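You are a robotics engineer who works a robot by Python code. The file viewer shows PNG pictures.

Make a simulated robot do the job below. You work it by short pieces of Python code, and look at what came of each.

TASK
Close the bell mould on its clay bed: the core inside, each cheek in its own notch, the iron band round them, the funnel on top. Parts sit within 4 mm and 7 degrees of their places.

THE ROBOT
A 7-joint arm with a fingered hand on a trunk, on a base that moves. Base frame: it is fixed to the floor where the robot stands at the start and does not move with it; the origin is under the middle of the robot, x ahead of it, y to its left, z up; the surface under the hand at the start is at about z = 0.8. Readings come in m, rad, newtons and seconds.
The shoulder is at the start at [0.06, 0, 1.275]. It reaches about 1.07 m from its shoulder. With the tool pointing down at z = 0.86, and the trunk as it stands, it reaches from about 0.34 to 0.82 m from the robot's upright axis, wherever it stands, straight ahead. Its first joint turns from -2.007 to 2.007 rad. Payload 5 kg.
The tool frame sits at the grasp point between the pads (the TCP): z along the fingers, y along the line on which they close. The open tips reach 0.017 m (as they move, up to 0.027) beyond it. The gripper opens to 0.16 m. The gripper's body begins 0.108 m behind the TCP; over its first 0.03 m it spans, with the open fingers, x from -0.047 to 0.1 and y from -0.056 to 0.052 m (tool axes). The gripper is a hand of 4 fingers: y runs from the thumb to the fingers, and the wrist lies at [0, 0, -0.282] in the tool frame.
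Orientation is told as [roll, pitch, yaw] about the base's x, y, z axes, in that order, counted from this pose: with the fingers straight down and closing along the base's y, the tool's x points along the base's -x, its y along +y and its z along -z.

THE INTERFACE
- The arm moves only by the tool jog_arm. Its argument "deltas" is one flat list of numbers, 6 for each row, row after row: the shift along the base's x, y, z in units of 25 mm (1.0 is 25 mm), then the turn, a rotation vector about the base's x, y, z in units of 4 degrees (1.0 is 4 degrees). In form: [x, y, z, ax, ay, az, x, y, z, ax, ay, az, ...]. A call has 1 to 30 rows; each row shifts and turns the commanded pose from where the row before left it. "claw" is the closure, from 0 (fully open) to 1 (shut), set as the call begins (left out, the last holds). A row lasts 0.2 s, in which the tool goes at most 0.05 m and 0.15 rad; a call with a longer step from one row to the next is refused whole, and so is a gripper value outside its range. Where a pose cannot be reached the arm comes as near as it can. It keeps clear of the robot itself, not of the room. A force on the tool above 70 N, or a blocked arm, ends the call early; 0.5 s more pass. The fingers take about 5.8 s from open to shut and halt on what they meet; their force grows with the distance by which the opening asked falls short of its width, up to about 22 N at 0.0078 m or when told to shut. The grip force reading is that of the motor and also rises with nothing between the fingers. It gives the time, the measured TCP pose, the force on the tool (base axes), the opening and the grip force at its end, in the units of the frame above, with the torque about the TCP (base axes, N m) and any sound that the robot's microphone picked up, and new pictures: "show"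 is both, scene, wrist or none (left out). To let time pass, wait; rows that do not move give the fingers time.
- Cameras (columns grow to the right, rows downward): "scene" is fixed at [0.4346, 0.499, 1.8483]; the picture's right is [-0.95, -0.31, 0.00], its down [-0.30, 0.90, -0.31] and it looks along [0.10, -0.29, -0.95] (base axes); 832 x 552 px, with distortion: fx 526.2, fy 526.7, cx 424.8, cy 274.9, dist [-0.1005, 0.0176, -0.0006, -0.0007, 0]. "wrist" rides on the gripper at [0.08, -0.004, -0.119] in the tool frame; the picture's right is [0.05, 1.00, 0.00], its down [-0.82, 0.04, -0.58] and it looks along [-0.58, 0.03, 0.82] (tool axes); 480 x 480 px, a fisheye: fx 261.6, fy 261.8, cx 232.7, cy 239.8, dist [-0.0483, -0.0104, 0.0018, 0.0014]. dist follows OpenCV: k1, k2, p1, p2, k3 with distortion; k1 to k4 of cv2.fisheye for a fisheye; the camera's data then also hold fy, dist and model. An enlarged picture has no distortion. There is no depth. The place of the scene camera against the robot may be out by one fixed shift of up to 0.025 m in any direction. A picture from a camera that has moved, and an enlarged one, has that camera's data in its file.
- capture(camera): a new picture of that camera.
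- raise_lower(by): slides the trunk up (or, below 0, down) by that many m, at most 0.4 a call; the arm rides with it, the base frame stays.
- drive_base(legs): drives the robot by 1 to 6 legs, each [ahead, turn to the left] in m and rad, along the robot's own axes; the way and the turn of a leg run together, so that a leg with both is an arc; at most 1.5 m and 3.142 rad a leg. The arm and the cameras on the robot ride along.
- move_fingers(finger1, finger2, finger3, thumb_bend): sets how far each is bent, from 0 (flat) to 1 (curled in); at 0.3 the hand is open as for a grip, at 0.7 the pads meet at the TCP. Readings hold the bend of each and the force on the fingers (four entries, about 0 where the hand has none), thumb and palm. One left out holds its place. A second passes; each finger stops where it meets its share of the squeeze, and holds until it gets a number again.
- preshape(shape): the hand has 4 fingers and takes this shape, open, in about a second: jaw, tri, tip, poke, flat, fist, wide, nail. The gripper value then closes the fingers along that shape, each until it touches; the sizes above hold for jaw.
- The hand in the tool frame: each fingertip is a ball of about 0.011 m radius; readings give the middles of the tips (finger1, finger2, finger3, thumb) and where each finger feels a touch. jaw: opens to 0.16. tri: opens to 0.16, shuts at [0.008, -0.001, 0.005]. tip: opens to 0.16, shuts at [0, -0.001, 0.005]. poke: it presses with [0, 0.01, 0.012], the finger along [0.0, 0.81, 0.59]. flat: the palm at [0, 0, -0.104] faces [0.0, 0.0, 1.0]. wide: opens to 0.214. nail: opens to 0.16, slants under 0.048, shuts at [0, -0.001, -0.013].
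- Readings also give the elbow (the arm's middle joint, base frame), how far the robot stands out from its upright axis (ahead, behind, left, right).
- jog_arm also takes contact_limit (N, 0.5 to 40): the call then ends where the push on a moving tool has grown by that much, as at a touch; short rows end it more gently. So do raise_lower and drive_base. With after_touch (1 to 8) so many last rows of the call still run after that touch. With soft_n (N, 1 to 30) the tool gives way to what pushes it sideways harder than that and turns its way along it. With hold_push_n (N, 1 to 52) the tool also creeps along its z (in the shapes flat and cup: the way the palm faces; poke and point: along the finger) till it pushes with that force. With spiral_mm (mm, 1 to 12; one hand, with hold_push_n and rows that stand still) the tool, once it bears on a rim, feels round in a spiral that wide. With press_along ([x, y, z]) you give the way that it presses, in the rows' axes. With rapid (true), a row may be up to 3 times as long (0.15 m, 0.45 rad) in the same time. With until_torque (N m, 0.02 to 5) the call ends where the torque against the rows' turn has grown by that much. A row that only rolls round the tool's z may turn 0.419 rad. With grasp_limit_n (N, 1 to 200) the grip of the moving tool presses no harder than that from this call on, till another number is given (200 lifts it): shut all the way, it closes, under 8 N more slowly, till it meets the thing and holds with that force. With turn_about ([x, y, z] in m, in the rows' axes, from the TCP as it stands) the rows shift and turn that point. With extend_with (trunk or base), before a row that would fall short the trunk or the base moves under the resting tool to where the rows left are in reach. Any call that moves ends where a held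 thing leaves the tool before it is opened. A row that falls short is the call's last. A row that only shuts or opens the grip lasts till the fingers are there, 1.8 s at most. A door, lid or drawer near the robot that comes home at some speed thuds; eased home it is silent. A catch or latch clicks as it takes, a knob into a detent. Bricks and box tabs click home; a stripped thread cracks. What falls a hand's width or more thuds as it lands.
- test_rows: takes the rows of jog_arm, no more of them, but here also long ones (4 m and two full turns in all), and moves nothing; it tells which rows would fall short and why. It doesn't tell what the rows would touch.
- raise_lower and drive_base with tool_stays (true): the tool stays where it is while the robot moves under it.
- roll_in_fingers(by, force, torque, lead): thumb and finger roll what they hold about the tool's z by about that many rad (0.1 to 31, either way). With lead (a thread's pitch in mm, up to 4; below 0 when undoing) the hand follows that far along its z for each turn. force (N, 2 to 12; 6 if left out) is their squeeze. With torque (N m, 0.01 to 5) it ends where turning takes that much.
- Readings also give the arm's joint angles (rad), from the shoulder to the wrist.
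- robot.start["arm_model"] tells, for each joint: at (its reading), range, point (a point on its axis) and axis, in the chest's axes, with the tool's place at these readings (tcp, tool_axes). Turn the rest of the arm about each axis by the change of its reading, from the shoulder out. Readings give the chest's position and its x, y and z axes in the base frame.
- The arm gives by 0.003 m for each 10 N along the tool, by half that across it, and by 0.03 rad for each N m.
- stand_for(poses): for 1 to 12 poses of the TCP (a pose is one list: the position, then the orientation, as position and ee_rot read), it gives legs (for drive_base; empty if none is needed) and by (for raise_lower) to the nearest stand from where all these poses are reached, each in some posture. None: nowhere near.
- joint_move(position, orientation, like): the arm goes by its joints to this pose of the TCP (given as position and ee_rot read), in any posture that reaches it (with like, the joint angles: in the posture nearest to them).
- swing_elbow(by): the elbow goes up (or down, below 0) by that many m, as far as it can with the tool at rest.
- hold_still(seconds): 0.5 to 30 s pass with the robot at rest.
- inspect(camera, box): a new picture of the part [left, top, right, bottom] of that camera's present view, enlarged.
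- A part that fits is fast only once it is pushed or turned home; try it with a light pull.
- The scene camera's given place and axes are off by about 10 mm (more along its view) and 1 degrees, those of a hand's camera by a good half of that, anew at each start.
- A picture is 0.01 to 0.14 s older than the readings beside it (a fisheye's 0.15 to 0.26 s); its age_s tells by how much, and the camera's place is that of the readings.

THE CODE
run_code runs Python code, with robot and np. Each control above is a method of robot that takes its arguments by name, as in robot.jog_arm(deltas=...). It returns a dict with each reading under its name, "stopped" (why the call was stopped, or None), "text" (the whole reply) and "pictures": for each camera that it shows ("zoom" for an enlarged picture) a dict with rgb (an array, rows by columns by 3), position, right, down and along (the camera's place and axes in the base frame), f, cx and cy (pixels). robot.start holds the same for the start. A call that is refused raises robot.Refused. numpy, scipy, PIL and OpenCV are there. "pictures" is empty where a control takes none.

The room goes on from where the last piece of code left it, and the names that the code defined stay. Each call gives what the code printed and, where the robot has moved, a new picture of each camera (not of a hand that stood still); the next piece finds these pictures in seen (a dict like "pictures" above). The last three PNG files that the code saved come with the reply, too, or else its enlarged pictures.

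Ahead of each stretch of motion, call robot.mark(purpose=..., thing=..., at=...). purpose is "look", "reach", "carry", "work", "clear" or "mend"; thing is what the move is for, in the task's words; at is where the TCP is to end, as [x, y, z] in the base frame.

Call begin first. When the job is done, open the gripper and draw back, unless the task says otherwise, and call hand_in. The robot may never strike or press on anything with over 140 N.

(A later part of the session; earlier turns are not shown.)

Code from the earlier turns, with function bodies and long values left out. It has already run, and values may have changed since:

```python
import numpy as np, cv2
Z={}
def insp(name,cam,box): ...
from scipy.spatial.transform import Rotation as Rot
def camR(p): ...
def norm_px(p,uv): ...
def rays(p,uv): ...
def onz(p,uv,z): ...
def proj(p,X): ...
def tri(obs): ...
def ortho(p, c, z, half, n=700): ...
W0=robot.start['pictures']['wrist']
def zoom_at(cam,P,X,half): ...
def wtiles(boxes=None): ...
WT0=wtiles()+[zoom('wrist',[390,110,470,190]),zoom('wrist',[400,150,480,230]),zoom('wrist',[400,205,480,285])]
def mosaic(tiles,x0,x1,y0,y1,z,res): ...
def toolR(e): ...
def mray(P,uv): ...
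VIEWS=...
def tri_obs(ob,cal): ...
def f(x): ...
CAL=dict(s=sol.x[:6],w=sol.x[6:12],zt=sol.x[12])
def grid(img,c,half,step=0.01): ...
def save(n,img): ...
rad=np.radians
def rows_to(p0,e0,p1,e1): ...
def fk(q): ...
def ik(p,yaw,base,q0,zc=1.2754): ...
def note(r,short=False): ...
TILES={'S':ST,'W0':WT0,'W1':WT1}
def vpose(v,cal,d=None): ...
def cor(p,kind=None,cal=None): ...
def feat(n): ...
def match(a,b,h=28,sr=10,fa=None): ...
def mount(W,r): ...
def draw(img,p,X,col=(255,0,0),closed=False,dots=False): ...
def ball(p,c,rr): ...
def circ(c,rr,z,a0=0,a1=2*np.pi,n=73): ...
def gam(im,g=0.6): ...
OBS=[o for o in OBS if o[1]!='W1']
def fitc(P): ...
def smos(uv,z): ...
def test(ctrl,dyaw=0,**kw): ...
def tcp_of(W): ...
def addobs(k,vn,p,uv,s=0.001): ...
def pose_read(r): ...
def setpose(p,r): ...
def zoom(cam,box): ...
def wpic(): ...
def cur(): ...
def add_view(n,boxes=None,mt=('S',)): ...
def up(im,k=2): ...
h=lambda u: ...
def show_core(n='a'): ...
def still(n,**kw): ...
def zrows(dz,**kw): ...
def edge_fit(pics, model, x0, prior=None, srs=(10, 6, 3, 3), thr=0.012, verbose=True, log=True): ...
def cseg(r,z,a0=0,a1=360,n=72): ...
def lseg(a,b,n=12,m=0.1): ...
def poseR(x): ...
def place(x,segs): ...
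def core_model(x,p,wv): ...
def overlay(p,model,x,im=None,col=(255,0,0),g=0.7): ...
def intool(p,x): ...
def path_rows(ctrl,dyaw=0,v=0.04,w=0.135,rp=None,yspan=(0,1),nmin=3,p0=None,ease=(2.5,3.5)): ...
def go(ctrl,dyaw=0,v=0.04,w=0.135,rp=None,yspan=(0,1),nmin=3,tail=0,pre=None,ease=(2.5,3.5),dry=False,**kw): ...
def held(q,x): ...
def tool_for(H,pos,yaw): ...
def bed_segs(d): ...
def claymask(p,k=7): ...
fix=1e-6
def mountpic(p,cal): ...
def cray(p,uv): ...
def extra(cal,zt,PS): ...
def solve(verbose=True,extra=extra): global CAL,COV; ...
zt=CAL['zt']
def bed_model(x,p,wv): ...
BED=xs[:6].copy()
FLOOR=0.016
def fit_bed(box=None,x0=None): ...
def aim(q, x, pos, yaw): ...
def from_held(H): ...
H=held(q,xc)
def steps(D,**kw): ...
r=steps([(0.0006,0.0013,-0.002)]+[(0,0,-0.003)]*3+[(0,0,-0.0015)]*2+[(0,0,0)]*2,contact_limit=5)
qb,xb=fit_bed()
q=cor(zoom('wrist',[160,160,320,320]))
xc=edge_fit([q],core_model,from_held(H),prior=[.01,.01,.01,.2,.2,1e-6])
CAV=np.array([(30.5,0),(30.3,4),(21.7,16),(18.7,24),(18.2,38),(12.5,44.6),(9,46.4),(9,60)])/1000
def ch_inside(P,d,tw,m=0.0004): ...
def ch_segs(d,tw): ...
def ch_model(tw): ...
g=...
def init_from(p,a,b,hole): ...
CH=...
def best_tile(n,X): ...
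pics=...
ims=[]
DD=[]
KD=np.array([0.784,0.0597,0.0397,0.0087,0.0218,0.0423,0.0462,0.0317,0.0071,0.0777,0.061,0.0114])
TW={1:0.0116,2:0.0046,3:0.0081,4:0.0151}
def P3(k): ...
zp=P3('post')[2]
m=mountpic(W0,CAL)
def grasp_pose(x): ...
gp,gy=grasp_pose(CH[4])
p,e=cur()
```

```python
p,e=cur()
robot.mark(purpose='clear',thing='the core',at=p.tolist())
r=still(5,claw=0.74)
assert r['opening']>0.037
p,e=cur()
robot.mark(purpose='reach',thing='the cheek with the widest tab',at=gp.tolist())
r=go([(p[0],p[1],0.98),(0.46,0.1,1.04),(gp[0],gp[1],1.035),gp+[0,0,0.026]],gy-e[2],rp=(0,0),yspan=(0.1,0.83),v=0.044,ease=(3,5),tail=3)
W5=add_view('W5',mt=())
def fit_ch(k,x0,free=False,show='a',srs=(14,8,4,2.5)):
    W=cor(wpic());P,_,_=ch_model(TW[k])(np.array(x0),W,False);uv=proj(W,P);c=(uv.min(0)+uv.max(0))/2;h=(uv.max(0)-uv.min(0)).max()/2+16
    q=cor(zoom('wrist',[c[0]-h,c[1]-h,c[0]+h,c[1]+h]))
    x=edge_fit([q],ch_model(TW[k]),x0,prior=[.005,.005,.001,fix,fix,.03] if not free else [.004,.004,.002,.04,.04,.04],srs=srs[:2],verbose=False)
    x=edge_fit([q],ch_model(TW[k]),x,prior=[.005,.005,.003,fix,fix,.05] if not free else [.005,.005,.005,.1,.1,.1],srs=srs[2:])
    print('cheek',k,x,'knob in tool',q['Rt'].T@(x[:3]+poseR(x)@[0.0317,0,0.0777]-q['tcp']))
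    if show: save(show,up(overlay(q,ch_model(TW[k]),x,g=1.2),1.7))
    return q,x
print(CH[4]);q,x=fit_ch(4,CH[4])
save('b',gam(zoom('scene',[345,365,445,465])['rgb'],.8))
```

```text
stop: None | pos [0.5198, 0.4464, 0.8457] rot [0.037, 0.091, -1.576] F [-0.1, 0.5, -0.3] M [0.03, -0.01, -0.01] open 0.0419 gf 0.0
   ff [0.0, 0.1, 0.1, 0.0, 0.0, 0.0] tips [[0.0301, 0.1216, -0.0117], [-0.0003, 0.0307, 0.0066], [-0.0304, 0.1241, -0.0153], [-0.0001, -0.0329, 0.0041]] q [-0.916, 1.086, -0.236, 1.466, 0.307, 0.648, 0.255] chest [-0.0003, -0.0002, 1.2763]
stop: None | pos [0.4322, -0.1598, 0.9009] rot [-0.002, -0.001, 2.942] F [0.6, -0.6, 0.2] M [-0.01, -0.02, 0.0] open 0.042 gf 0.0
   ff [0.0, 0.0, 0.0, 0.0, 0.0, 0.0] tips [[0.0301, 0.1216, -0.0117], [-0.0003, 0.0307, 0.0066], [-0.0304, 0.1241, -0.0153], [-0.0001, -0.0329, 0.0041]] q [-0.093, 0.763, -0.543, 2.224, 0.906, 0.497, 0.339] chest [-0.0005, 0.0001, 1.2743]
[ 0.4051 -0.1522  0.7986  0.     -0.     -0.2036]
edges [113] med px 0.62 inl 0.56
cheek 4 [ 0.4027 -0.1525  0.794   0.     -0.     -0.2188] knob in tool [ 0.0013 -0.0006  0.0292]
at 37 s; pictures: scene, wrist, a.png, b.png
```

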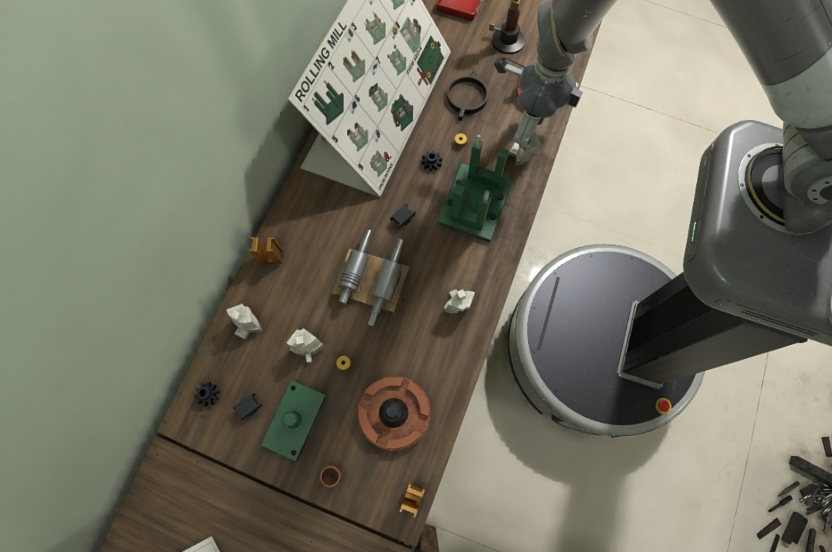

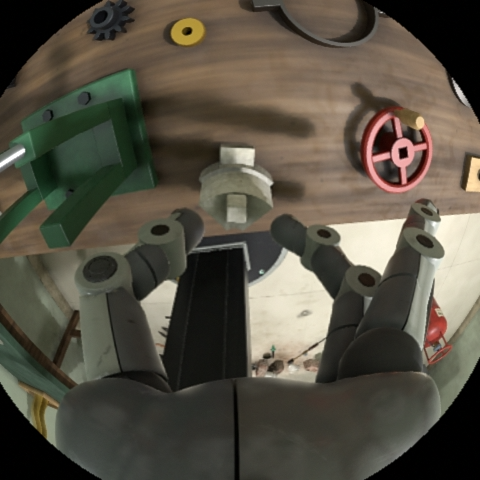

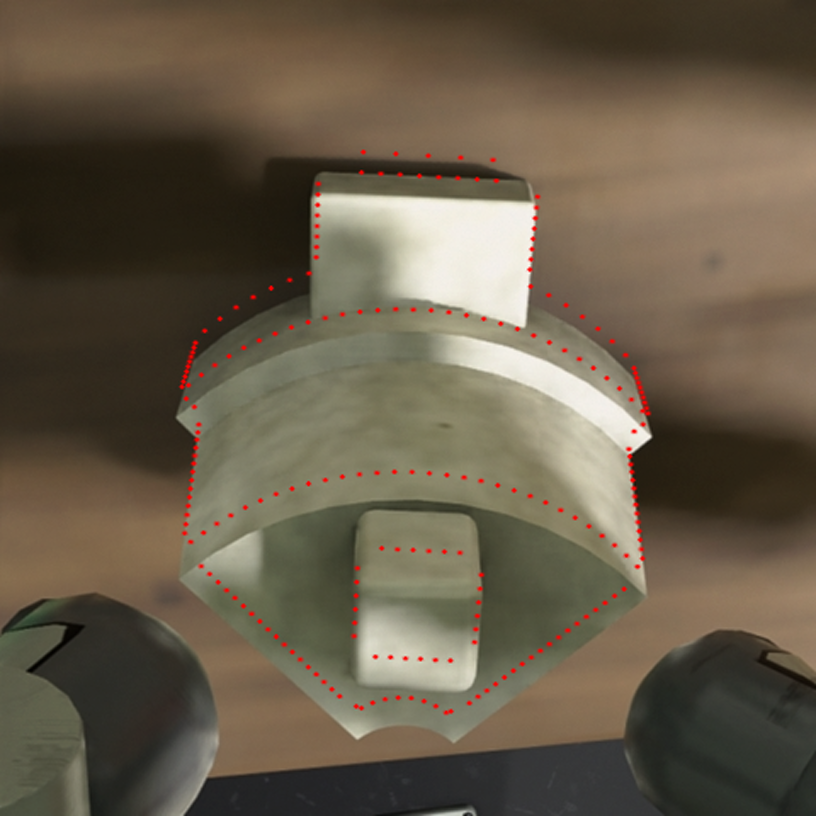

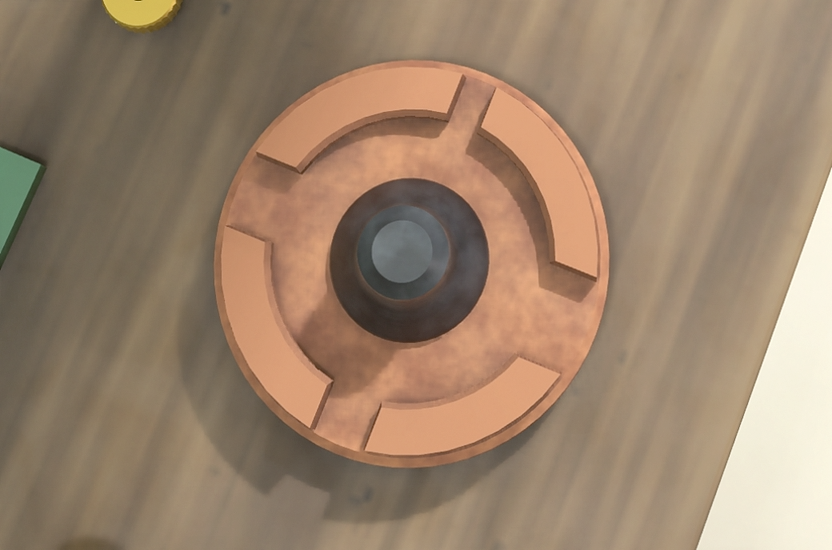

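```python
def coarse(q,model,x0,R=40):
    g=cv2.GaussianBlur(np.log(q['rgb'].astype(np.float32)+12),(0,0),1.8)
    gx=cv2.Sobel(g,cv2.CV_32F,1,0)/8;gy_=cv2.Sobel(g,cv2.CV_32F,0,1)/8
    x0=np.array(x0,float);P,D,vis=model(x0,q,True);P,D=P[vis],D[vis]
    uv=proj(q,P);t=proj(q,P+D*1e-4)-uv;t/=np.linalg.norm(t,axis=1,keepdims=True)+1e-12;n=np.c_[-t[:,1],t[:,0]]
    Jx=proj(q,P+[0.001,0,0])-uv;Jy=proj(q,P+[0,0.001,0])-uv
    best=(-1,0,0);Hh,Ww=g.shape[:2]
    for a in np.arange(-7,7.1,0.35):
        for b in np.arange(-7,7.1,0.35):
            w=np.round(uv+a*Jx+b*Jy).astype(int);u=np.clip(w[:,0],0,Ww-1);v=np.clip(w[:,1],0,Hh-1)
            s=np.linalg.norm(gx[v,u]*n[:,:1]+gy_[v,u]*n[:,1:],axis=1)-np.linalg.norm(gx[v,u]*t[:,:1]+gy_[v,u]*t[:,1:],axis=1)
            if 'mask' in q: s=s*q['mask'][v,u]
            s=np.clip(s,0,0.05).sum()
            if s>best[0]: best=(s,a,b)
    x0[:2]+=np.array(best[1:])/1000;return x0
def fit_ch(k,x0,free=False,show='a',q=None):
    if q is None:
        W=cor(wpic());P,_,_=ch_model(TW[k])(np.array(x0),W,False);uv=proj(W,P);c=(uv.min(0)+uv.max(0))/2;h=(uv.max(0)-uv.min(0)).max()/2+16
        q=zoom('wrist',[c[0]-h,c[1]-h,c[0]+h,c[1]+h])
    Z['last']=q;q=cor(q)
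    x=coarse(q,ch_model(TW[k]),x0)
    x=edge_fit([q],ch_model(TW[k]),x,prior=[.005,.005,.002,fix,fix,.03] if not free else [.004,.004,.002,.05,.05,.05],srs=(8,5),verbose=False)
    x=edge_fit([q],ch_model(TW[k]),x,prior=[.005,.005,.003,fix,fix,.05] if not free else [.005,.005,.005,.1,.1,.1],srs=(4,2.5,2.5))
    print('cheek',k,x,'knob in tool',q['Rt'].T@(x[:3]+poseR(x)@[0.0317,0,0.0777]-q['tcp']))
    if show: save(show,up(overlay(q,ch_model(TW[k]),x,g=1.1),1.7))
    return q,x
print(match('S','W5',sr=14),match('W0','W5',sr=14));solve()
VIEWS['W5']['d0']=VIEWS['W5']['d'].copy();VIEWS['W5']['d']=np.zeros(6)
q,x=fit_ch(4,CH[4])
```

```text
87 130
S W1 347 mm [0.0955 0.3307]
W0 W1 111 mm [0.092  0.2641]
S W0 368 mm [0.1088 0.3414]
S W2 52 mm [0.1187 0.5002]
W1 W2 70 mm [0.0988 0.2499]
S W3 169 mm [0.0837 0.3018]
W1 W3 204 mm [0.0651 0.1313]
S W4 83 mm [0.0885 0.3661]
W0 W4 37 mm [0.0921 0.6024]
W1 W4 31 mm [0.0725 0.3529]
S W5 87 mm [0.0958 0.2942]
W0 W5 130 mm [0.119  0.2574]
cost 633.5182554883138 {'s': array([-0.0064,  0.0057,  0.0374,  0.0094, -0.0039, -0.0094]), 'w': array([-0.0012, -0.001 , -0.0148,  0.0004, -0.0168,  0.0107]), 'zt': np.float64(0.7989135699362339)} 
sd [0.0009 0.0007 0.0016 0.0004 0.0006 0.0014 0.0004 0.0005 0.0008 0.0009 0.0012 0.0015 0.001 ]
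W0 [ 0.7982 -0.7172  0.7749 -1.1739  1.1397 -0.3573]
W1 [-1.3945  0.2762 -1.0801  0.4596  0.425  -1.0347]
W2 [ 0.3687 -0.4391  0.3923  0.8709  0.4923  0.3599]
W3 [ 0.5355 -0.5611  0.1978 -0.3532 -1.1993 -0.7719]
W4 [ 0.4871  1.0697 -0.7547  1.4993 -0.1968  1.0489]
W5 [-0.3528 -0.8435 -0.4987 -0.6314 -0.7978  1.4333]
edges [221] med px 0.27 inl 0.93
cheek 4 [ 0.4022 -0.1524  0.7993  0.     -0.     -0.2052] knob in tool [ 0.0008 -0.0011  0.0239]
at 37 s; pictures: a.png
```

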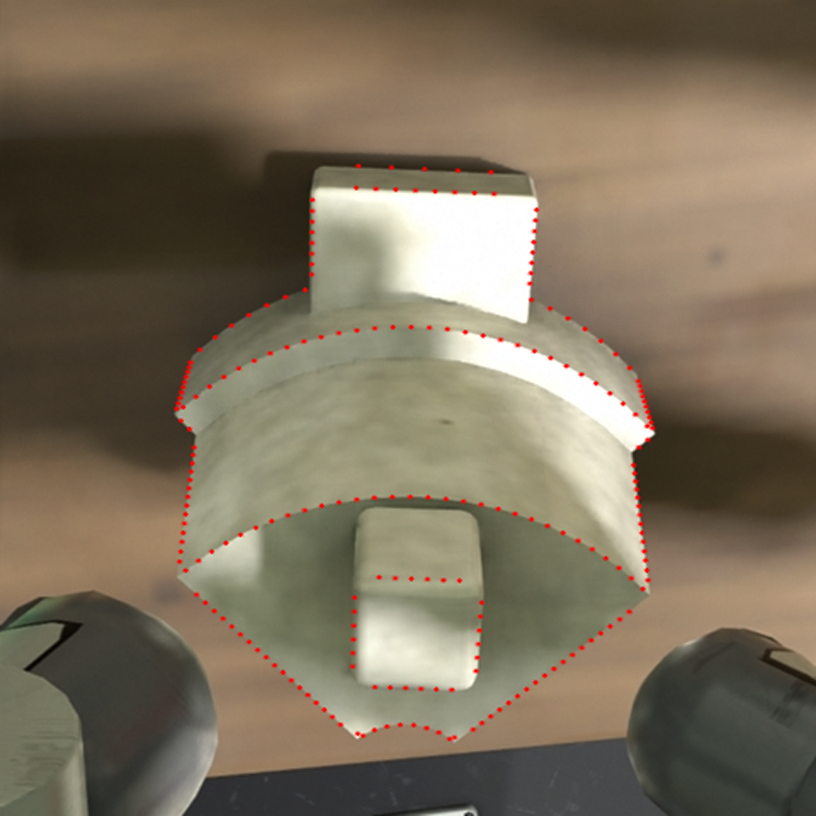

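```python
zt=CAL['zt']
wrap=lambda a:(a+np.pi)%(2*np.pi)-np.pi
gp,gy=grasp_pose(x);p,e=cur()
r=go([gp+[0,0,0.012],gp],wrap(gy-e[2]),rp=(0,0),v=0.01,claw=0.85,tail=2)
q,x=fit_ch(4,x)
```

```text
stop: None | pos [0.434, -0.1597, 0.8789] rot [-0.001, 0.001, 2.932] F [0.0, -0.9, 1.6] M [0.03, 0.02, 0.04] open 0.0241 gf 0.0
   ff [0.0, 0.0, 0.1, 0.1, 1.1, 0.1] tips [[0.0299, 0.1248, -0.0154], [-0.0002, 0.0225, 0.006], [-0.0297, 0.1201, -0.011], [0.0, -0.0244, 0.0038]] q [-0.045, 0.808, -0.485, 2.206, 0.977, 0.454, 0.302] chest [-0.0006, 0.0001, 1.2743]
edges [178] med px 0.27 inl 0.85
cheek 4 [ 0.404  -0.1523  0.7996  0.     -0.     -0.2087] knob in tool [ 0.0008 -0.001   0.0016]
at 39 s; pictures: scene, wrist, a.png
```

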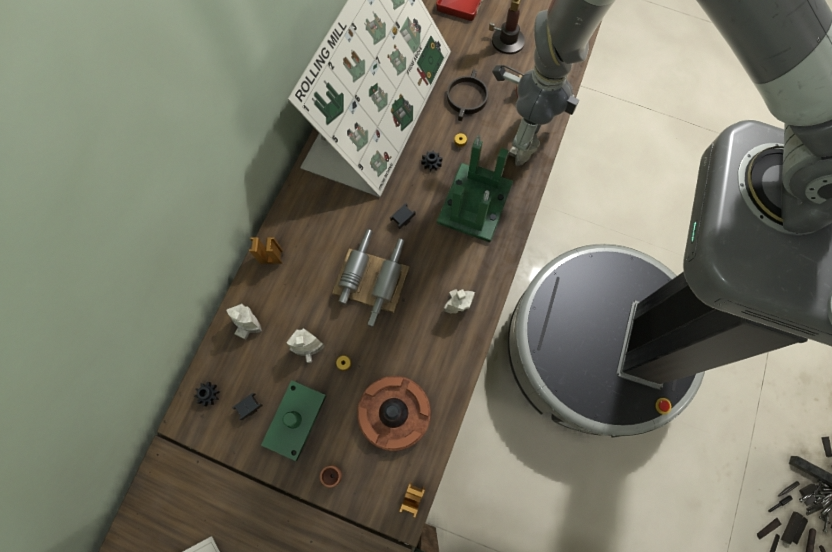

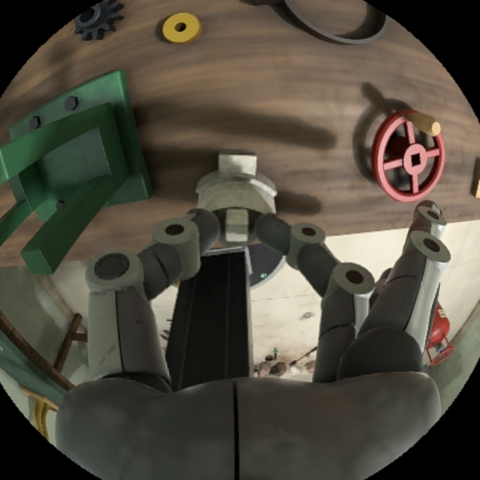

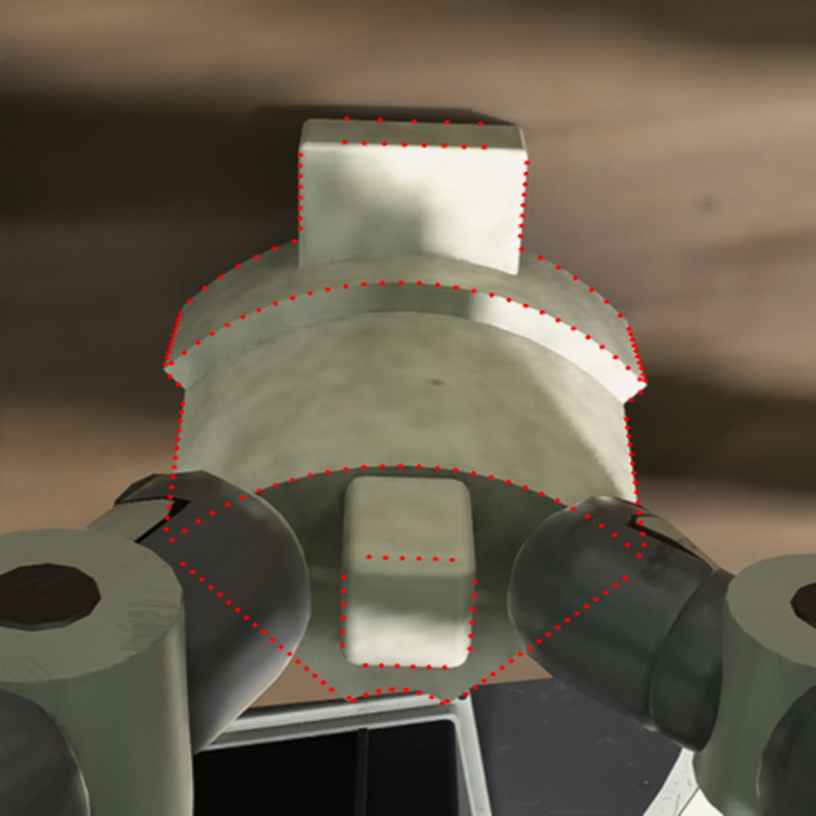

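```python
print(r['text'])
r=note(robot.hold_still(seconds=0.5));print(r.get('touch'),r.get('mean force'))
p=zoom('wrist',[170,170,310,310]);im=gam(p['rgb'],.55);m=mountpic(p,CAL)
for t_ in np.array(r['fingertips'])[[1,3]]: draw(im,m,ball(m,t_,0.011),(0,255,0));draw(im,m,[t_],(0,255,0),dots=True)
save('a',up(im,1.8))
p=zoom('scene',[485,110,565,175]);save('b',gam(p['rgb'],.6))
```

```text
time_s: 38.7
position: [0.434, -0.1597, 0.8789]
ee_rot: [-0.001, 0.001, 2.932]
force: [0.0, -0.9, 1.6]
mean force: [0.14, 0.22, 1.06]
moment: [0.03, 0.02, 0.04]
opening: 0.0241
gripper_force: 0.0
shape: tip
bend: [0.02, 0.64, 0.04, 0.64]
finger forces: [0.0, 0.0, 0.1, 0.1, 1.1, 0.1]
fingertips: [[0.0299, 0.1248, -0.0154], [-0.0002, 0.0225, 0.006], [-0.0297, 0.1201, -0.011], [0.0, -0.0244, 0.0038]]
touch: [-, -, -, [-0.0032, -0.0267, 0.0194]]
joint angles: [-0.045, 0.808, -0.485, 2.206, 0.977, 0.454, 0.302]
elbow: [0.3651, -0.0044, 1.5169]
joints allow a turn about the tool's z of: [3.142, -5.236]
trunk travel left (down, up): [-0.884, 0.106]
robot x, y, heading: [0.001, 0.0015, -0.0]
stands out: [0.541, 0.302, 0.345, 0.345]
chest position: [-0.0006, 0.0001, 1.2743]
chest axes: [[1.0, 0.0, 0.0], [0.0, 1.0, 0.0], [0.0, 0.0, 1.0]]
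stop: None | pos [0.4339, -0.1598, 0.879] rot [-0.001, 0.001, 2.932] F [-1.0, -0.5, 2.4] M [0.06, 0.01, 0.02] open 0.0251 gf 0.0
   ff [0.1, 0.0, 0.1, 0.0, 2.0, 0.1] tips [[0.0299, 0.1248, -0.0154], [-0.0002, 0.0225, 0.006], [-0.0304, 0.1212, -0.0124], [0.0, -0.0247, 0.0047]] q [-0.045, 0.808, -0.485, 2.206, 0.976, 0.456, 0.302] chest [-0.0007, 0.0001, 1.2743]
[None, None, None, [-0.0033, -0.0281, 0.0194]] [-0.34, -0.23, 1.25]
at 39 s; pictures: scene, wrist, a.png, b.png
```

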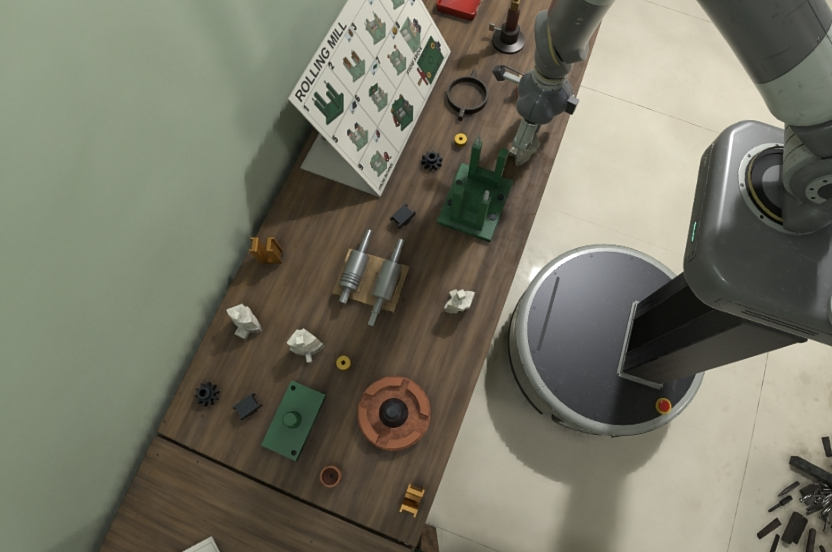

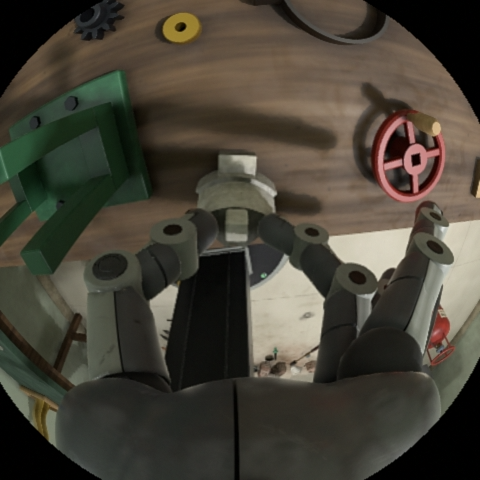

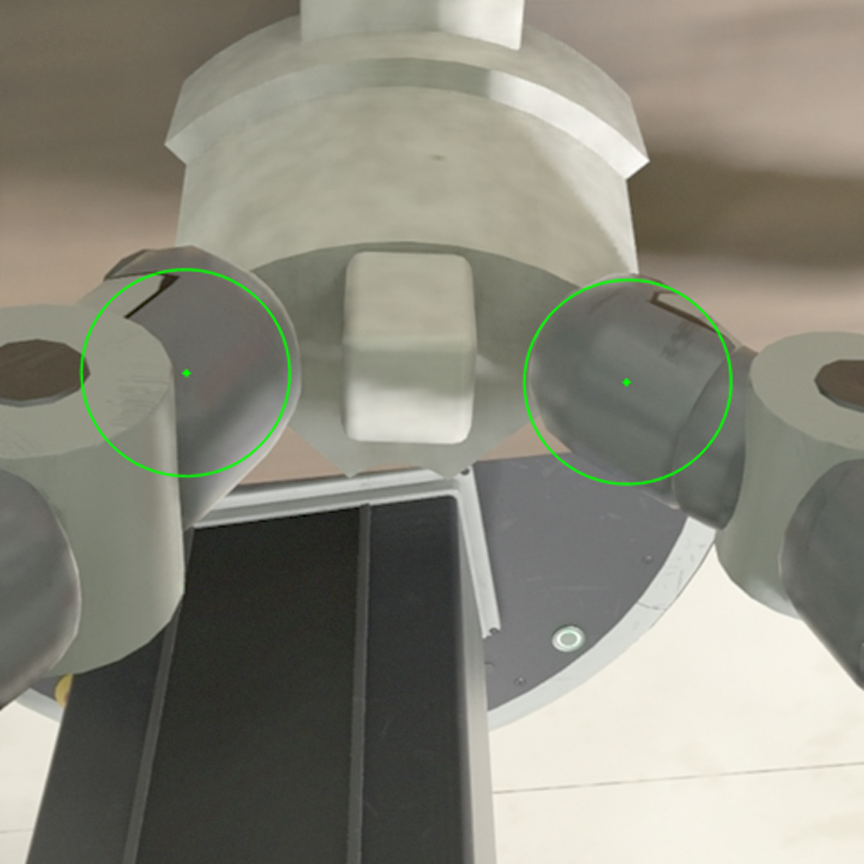

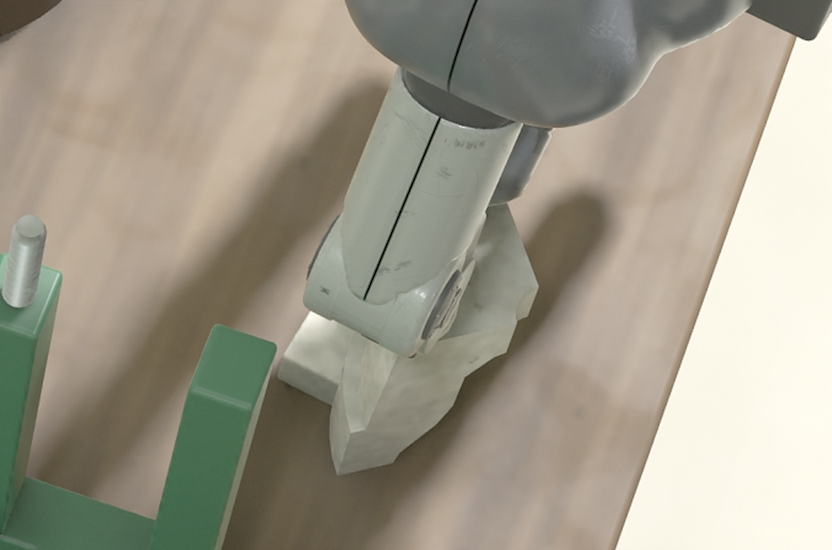

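```python
r=still(10,claw=1.0,grasp_limit_n=12);print(r.get('touch'),r.get('mean force'),r['bend'],r['time_s'])
q,x=fit_ch(4,x,free=True)
```

```text
stop: None | pos [0.4344, -0.1598, 0.8787] rot [-0.003, 0.001, 2.932] F [0.1, 1.3, 2.3] M [0.06, -0.01, -0.01] open 0.0105 gf 11.6
   ff [0.0, 10.6, 0.0, 0.0, 13.1, 0.0] tips [[0.0297, 0.0955, 0.0045], [0.0, 0.0136, 0.0067], [-0.0304, 0.0954, 0.0036], [0.0002, -0.0165, 0.0045]] q [-0.044, 0.81, -0.485, 2.204, 0.976, 0.457, 0.302] chest [-0.0006, 0.0002, 1.2743]
[None, [-0.0007, 0.0067, 0.0065], None, [-0.0001, -0.0112, 0.0073]] [0.1, 0.58, 2.31] [0.27, 0.68, 0.26, 0.67] 42.1
edges [178] med px 0.21 inl 0.9
cheek 4 [ 0.404  -0.1529  0.7994 -0.0025 -0.0021 -0.2058] knob in tool [ 0.0003 -0.0007  0.0015]
at 42 s; pictures: scene, wrist, a.png
```

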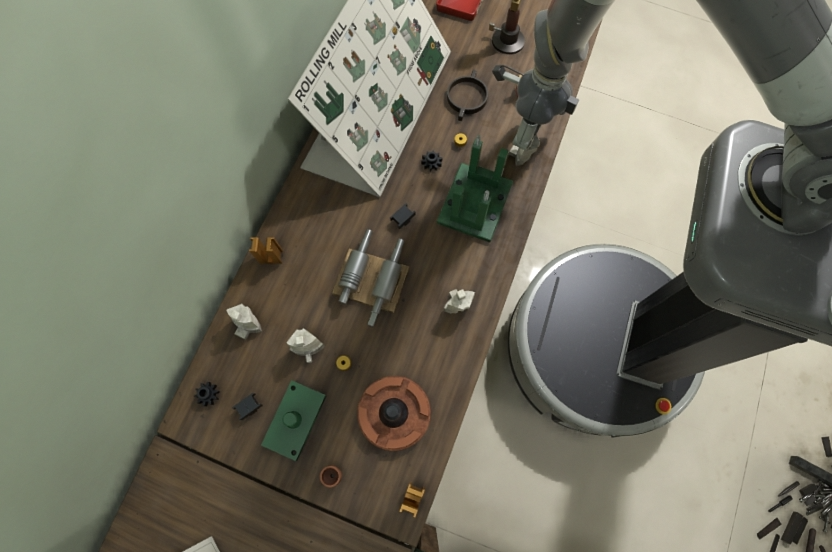

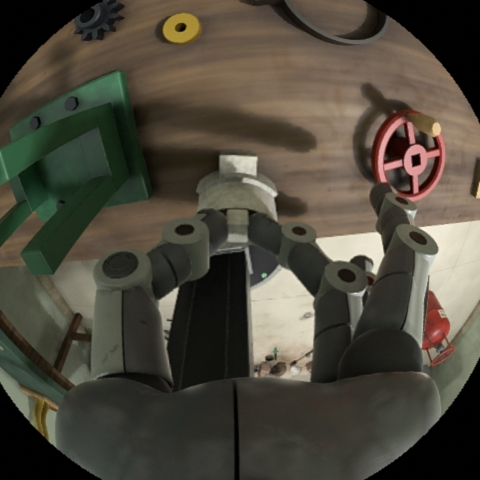

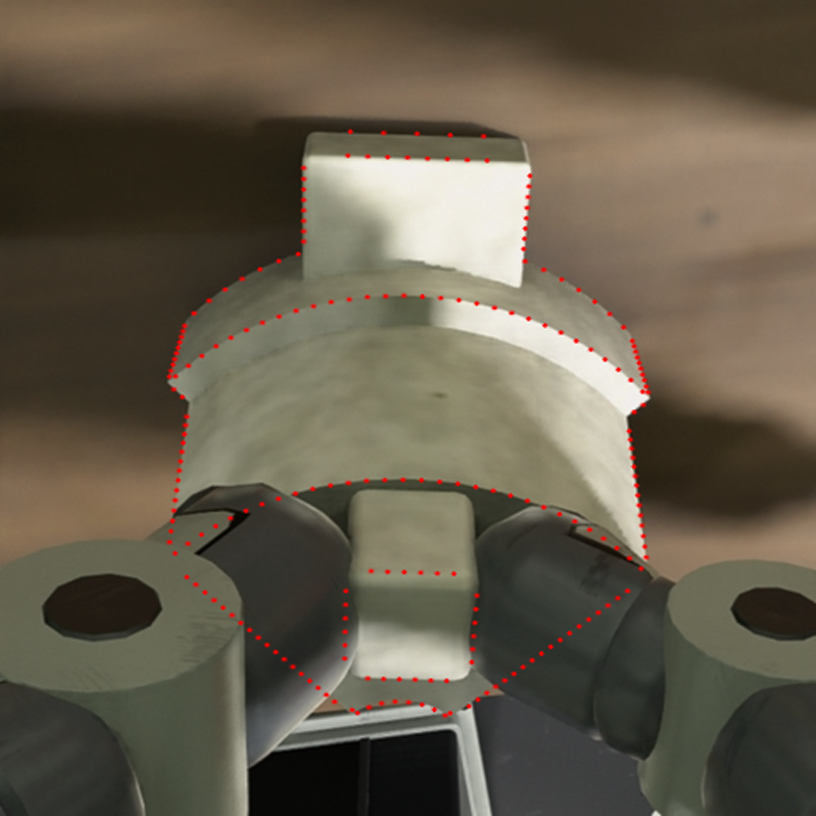

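```python
qs=cor(Z['bed']);BED=edge_fit([qs],bed_model,np.r_[BED[:2],zt,0,0,BED[5]],prior=[.01,.01,fix,fix,fix,.05],srs=(5,3,2));print(BED)
NOTCH={1:0,3:np.pi/2,4:np.pi,2:-np.pi/2}
def seat(k,xb,out=0,h=0):
    a=xb[5]+NOTCH[k];return xb[:3]+[(0.0004+out)*np.cos(a),(0.0004+out)*np.sin(a),FLOOR+h],a
H=held(q,x)
robot.mark(purpose='carry',thing='the cheek with the widest tab',at=tool_for(H,*seat(4,BED))[0].tolist())
r=zrows([0.002,0.004,0.006,0.006,0.003,0,0]);print(r.get('touch'),r.get('mean force'))
q,x=fit_ch(4,from_held(H),free=True)
```

```text
edges [235] med px 0.1 inl 0.99
[ 0.5181  0.4527  0.7989  0.     -0.     -0.0466]
stop: None | pos [0.4343, -0.1594, 0.8982] rot [-0.001, 0.001, 2.932] F [0.4, -0.5, -0.5] M [-0.02, -0.01, 0.01] open 0.0103 gf 12.0
   ff [0.0, 10.4, 0.0, 0.0, 11.5, 0.1] tips [[0.0297, 0.0955, 0.0045], [0.0, 0.0136, 0.0067], [-0.0304, 0.0954, 0.0036], [0.0002, -0.0165, 0.0045]] q [-0.089, 0.77, -0.538, 2.218, 0.911, 0.496, 0.346] chest [-0.0005, 0.0001, 1.2743]
[None, [0.0008, 0.0062, 0.0065], None, [-0.0005, -0.0088, 0.0052]] [0.12, -0.08, -1.13]
edges [172] med px 0.28 inl 0.89
cheek 4 [ 0.4039 -0.1529  0.8186 -0.01   -0.0036 -0.2058] knob in tool [ 0.0002 -0.0008  0.0018]
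at 44 s; pictures: scene, wrist, a.png
```

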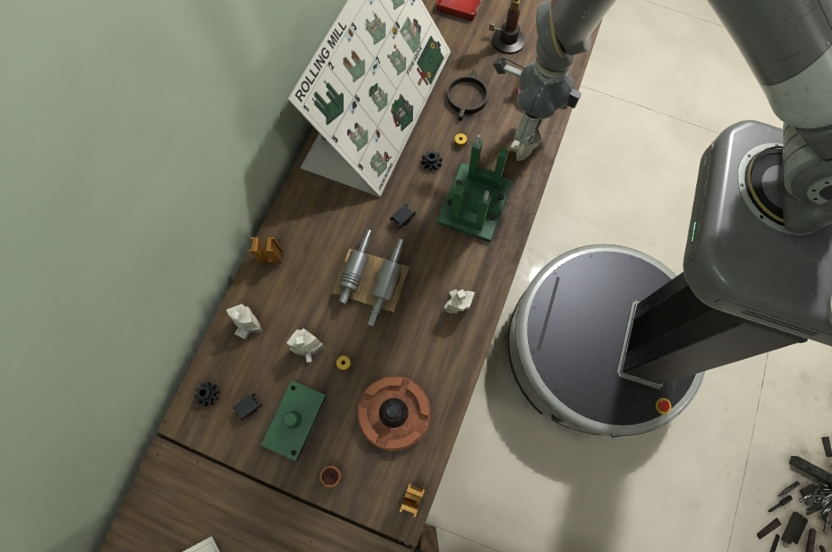

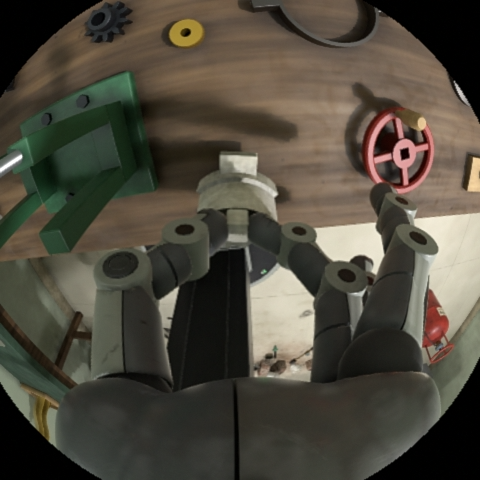

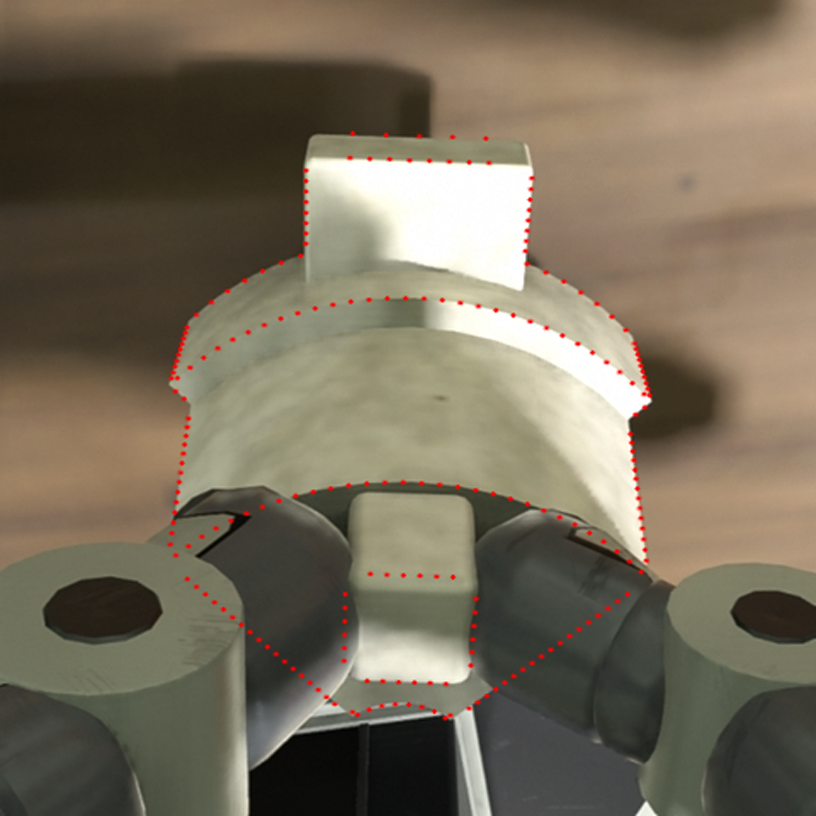

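```python
H=held(q,x);tp,te=tool_for(H,*seat(4,BED,0.003,0.05));p,e=cur();dy=wrap(te[2]-e[2])%(2*np.pi);print(tp,te,np.degrees(dy))
ctrl=[(p[0],p[1],1.09),(0.45,0.15,1.085),(tp[0],tp[1],1.03),tp]
kw=dict(rp=te[:2],v=0.04,w=0.146,yspan=(0.04,0.98),ease=(3,4))
rows,Pk=path_rows(ctrl,dy,**kw);print(len(rows));print(Pk.round(3).tolist())
print(robot.test_rows(deltas=rows.ravel().tolist())['text'])
m_=(Pk[:,1]>-0.115)&(Pk[:,1]<0.1);print('lowest cheek bottom over the mill',Pk[m_,2].min()-0.08)
```

```text
[0.4833 0.4552 0.9444] [-0.01   -0.0046 -0.0504] 189.12107293484883
27
[[0.434, -0.159, 0.898], [0.434, -0.159, 0.911], [0.434, -0.158, 0.936], [0.435, -0.153, 0.968], [0.435, -0.144, 0.999], [0.436, -0.13, 1.028], [0.437, -0.11, 1.053], [0.438, -0.084, 1.071], [0.44, -0.054, 1.083], [0.441, -0.022, 1.087], [0.443, 0.01, 1.087], [0.445, 0.042, 1.086], [0.447, 0.075, 1.085], [0.449, 0.107, 1.082], [0.451, 0.139, 1.08], [0.454, 0.171, 1.077], [0.457, 0.203, 1.073], [0.46, 0.235, 1.069], [0.463, 0.266, 1.064], [0.466, 0.298, 1.058], [0.47, 0.329, 1.052], [0.473, 0.36, 1.043], [0.476, 0.39, 1.031], [0.479, 0.418, 1.015], [0.482, 0.44, 0.992], [0.483, 0.451, 0.971], [0.483, 0.455, 0.954], [0.483, 0.455, 0.944]]
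every row is in reach
fingertips at the last pose, as now bent (base frame): [[0.458, 0.551, 0.94], [0.484, 0.469, 0.939], [0.518, 0.549, 0.94], [0.482, 0.438, 0.941]]
lowest cheek bottom over the mill 0.9727667542367203
at 44 s; pictures: scene, wrist
```

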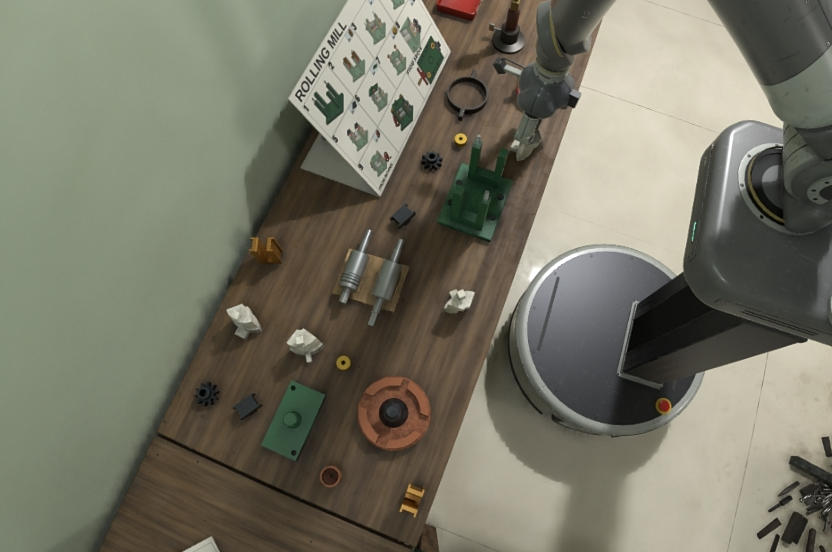

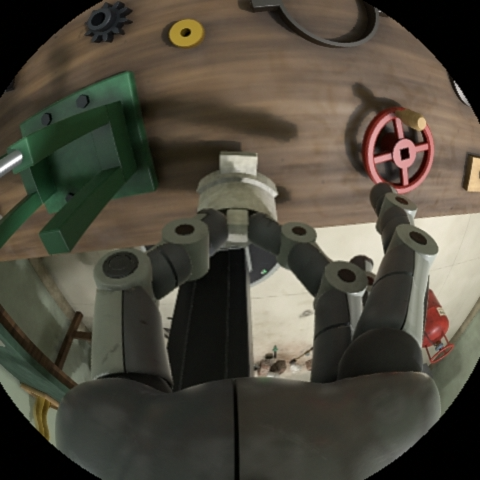

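```python
r=go(ctrl,dy,tail=3,**kw)
def fit_bed(x0=None):
    uv=proj(cor(wpic()),circ(BED,0.07,zt+0.025));c=(uv.min(0)+uv.max(0))/2;h=(uv.max(0)-uv.min(0)).max()/2
    qb=claymask(cor(zoom('wrist',[c[0]-h,c[1]-h,c[0]+h,c[1]+h])))
    x0=coarse(qb,bed_model,BED if x0 is None else x0)
    xb=edge_fit([qb],bed_model,x0,prior=[.01,.01,.003,fix,fix,.01],srs=(5,3,2));print('bed here',xb)
    return qb,xb
def rel(k,x,xb):
    s,a=seat(k,xb);Rz=Rot.from_euler('z',-a).as_matrix()
    d=Rz@(x[:3]+poseR(x)@[0.04,0,0]-s)-[0.04,0,0]
    print('foot off (out, side, up) mm',(d*1000).round(2),'tilt (about radial, tangent) deg',np.degrees(Rz@[x[3],x[4],0])[:2].round(2),'yaw deg',np.degrees(wrap(x[5]-a)).round(2));return d
def look(k):
    global q,x,qb,xb,H
    qb,xb=fit_bed();q,x=fit_ch(k,from_held(H),free=True,show=None);H=held(q,x)
    save('a',np.hstack([up(overlay(qb,bed_model,xb),1.6),up(overlay(q,ch_model(TW[k]),x,g=1),1.6)]));return rel(k,x,xb)
look(4)
```

```text
stop: None | pos [0.4829, 0.4523, 0.9437] rot [-0.009, -0.007, -0.047] F [0.0, -0.4, -1.2] M [0.03, 0.02, 0.02] open 0.0103 gf 11.7
   ff [0.0, 10.5, 0.0, 0.0, 11.7, 0.1] tips [[0.0297, 0.0955, 0.0045], [0.0, 0.0136, 0.0067], [-0.0304, 0.0954, 0.0036], [0.0002, -0.0165, 0.0045]] q [-0.833, 0.89, -0.012, 1.506, -0.227, 0.873, -0.93] chest [-0.0004, 0.0005, 1.274]
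edges [143] med px 0.11 inl 0.99
bed here [ 0.5168  0.4521  0.7995  0.     -0.     -0.0473]
edges [178] med px 0.33 inl 0.89
cheek 4 [ 0.5144  0.4501  0.8645 -0.0018 -0.0016  3.102 ] knob in tool [ 0.0003 -0.0008  0.0016]
foot off (out, side, up) mm [ 1.93  2.41 48.93] tilt (about radial, tangent) deg [0.1 0.1] yaw deg 0.44
at 50 s; pictures: scene, wrist, a.png
```

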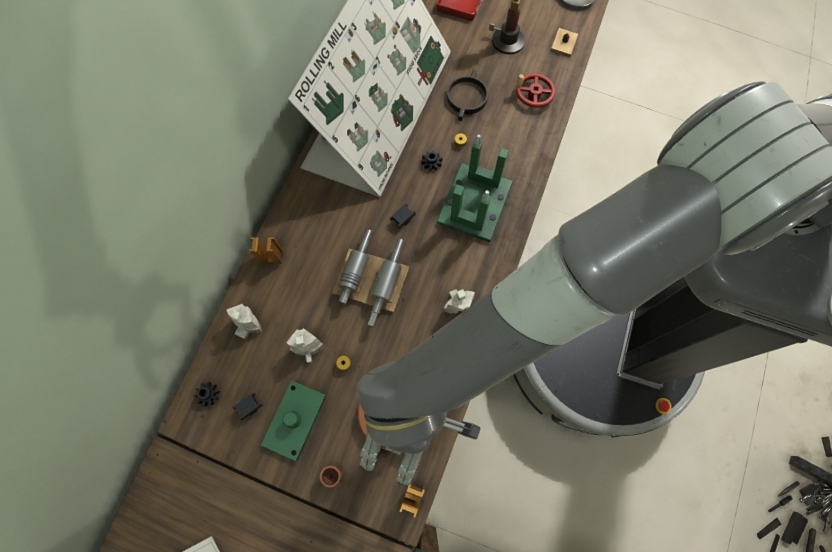

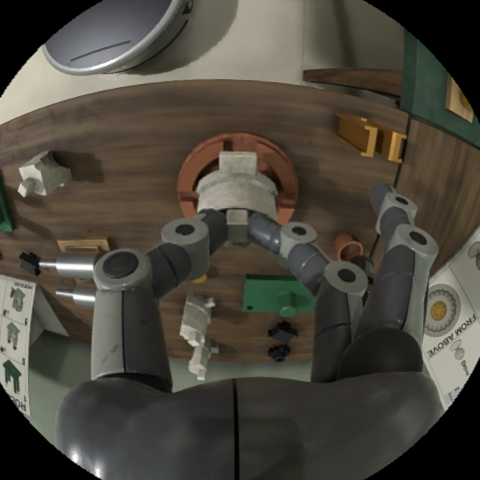

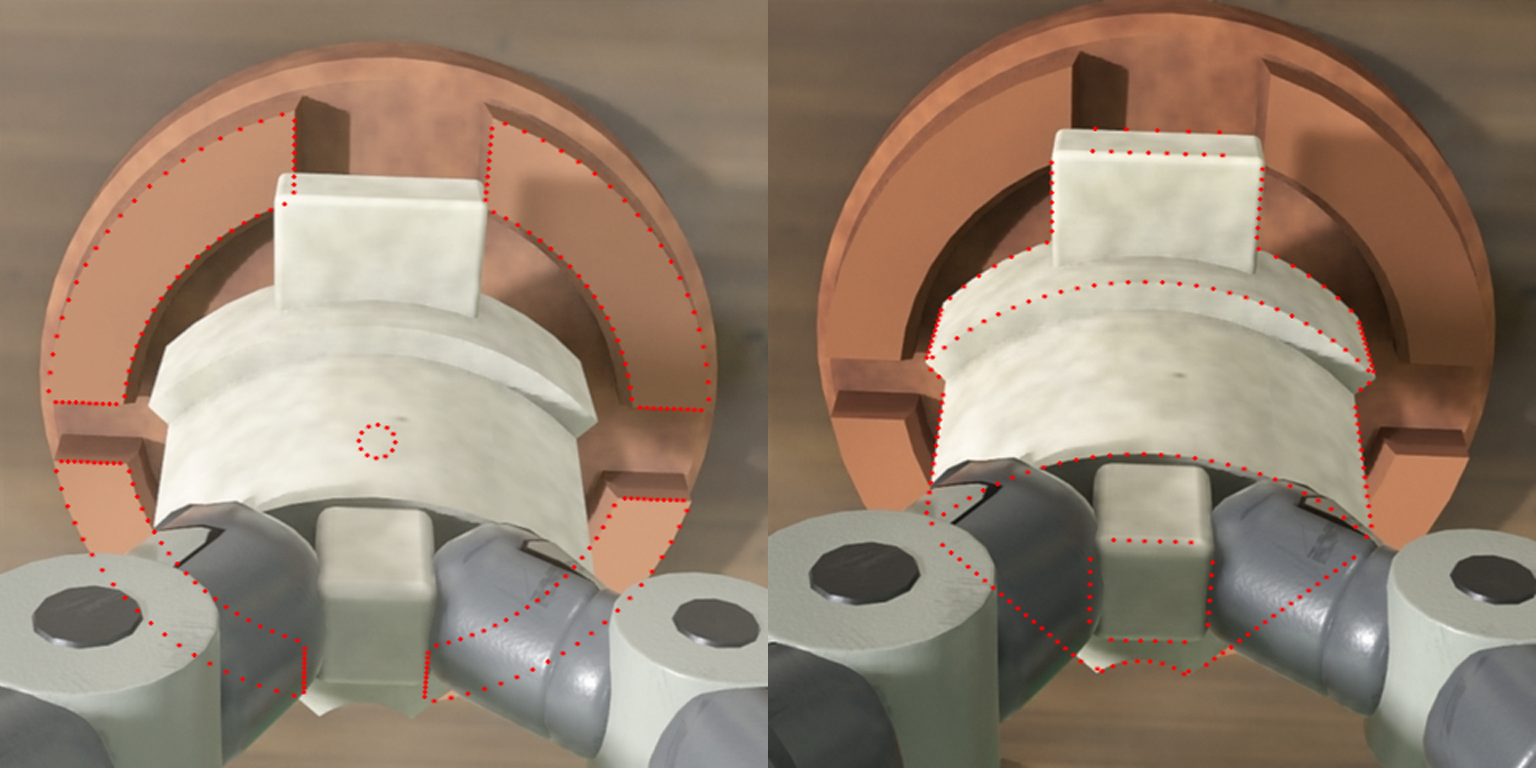

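```python
def approach(k,h,out=0,v=0.012,**kw):
    tp,dy,rp=aim(q,x,*seat(k,xb,out,h));p=cur()[0]
    return go([(tp[0],tp[1],(tp[2]+p[2])/2),tp],dy,rp=rp,v=v,yspan=(0,0.6),tail=2,**kw)
r=approach(4,0.0125);look(4)
```

```text
stop: None | pos [0.4847, 0.4562, 0.9083] rot [-0.009, -0.003, -0.057] F [0.6, -0.5, 0.5] M [0.0, 0.02, -0.02] open 0.0103 gf 12.2
   ff [0.1, 10.4, 0.0, 0.0, 11.7, 0.1] tips [[0.0297, 0.0955, 0.0045], [0.0, 0.0136, 0.0067], [-0.0304, 0.0954, 0.0036], [0.0002, -0.0165, 0.0045]] q [-0.845, 0.963, -0.03, 1.473, -0.192, 0.829, -0.92] chest [-0.0006, 0.0004, 1.2745]
edges [142] med px 0.12 inl 0.99
bed here [ 0.5169  0.4532  0.7995  0.     -0.     -0.0482]
edges [179] med px 0.34 inl 0.82
cheek 4 [ 0.5158  0.4536  0.8289 -0.0025  0.004   3.0864] knob in tool [ 0.0002 -0.0006  0.0016]
foot off (out, side, up) mm [ 0.76 -0.66 13.55] tilt (about radial, tangent) deg [ 0.15 -0.22] yaw deg -0.4
at 51 s; pictures: scene, wrist, a.png
```

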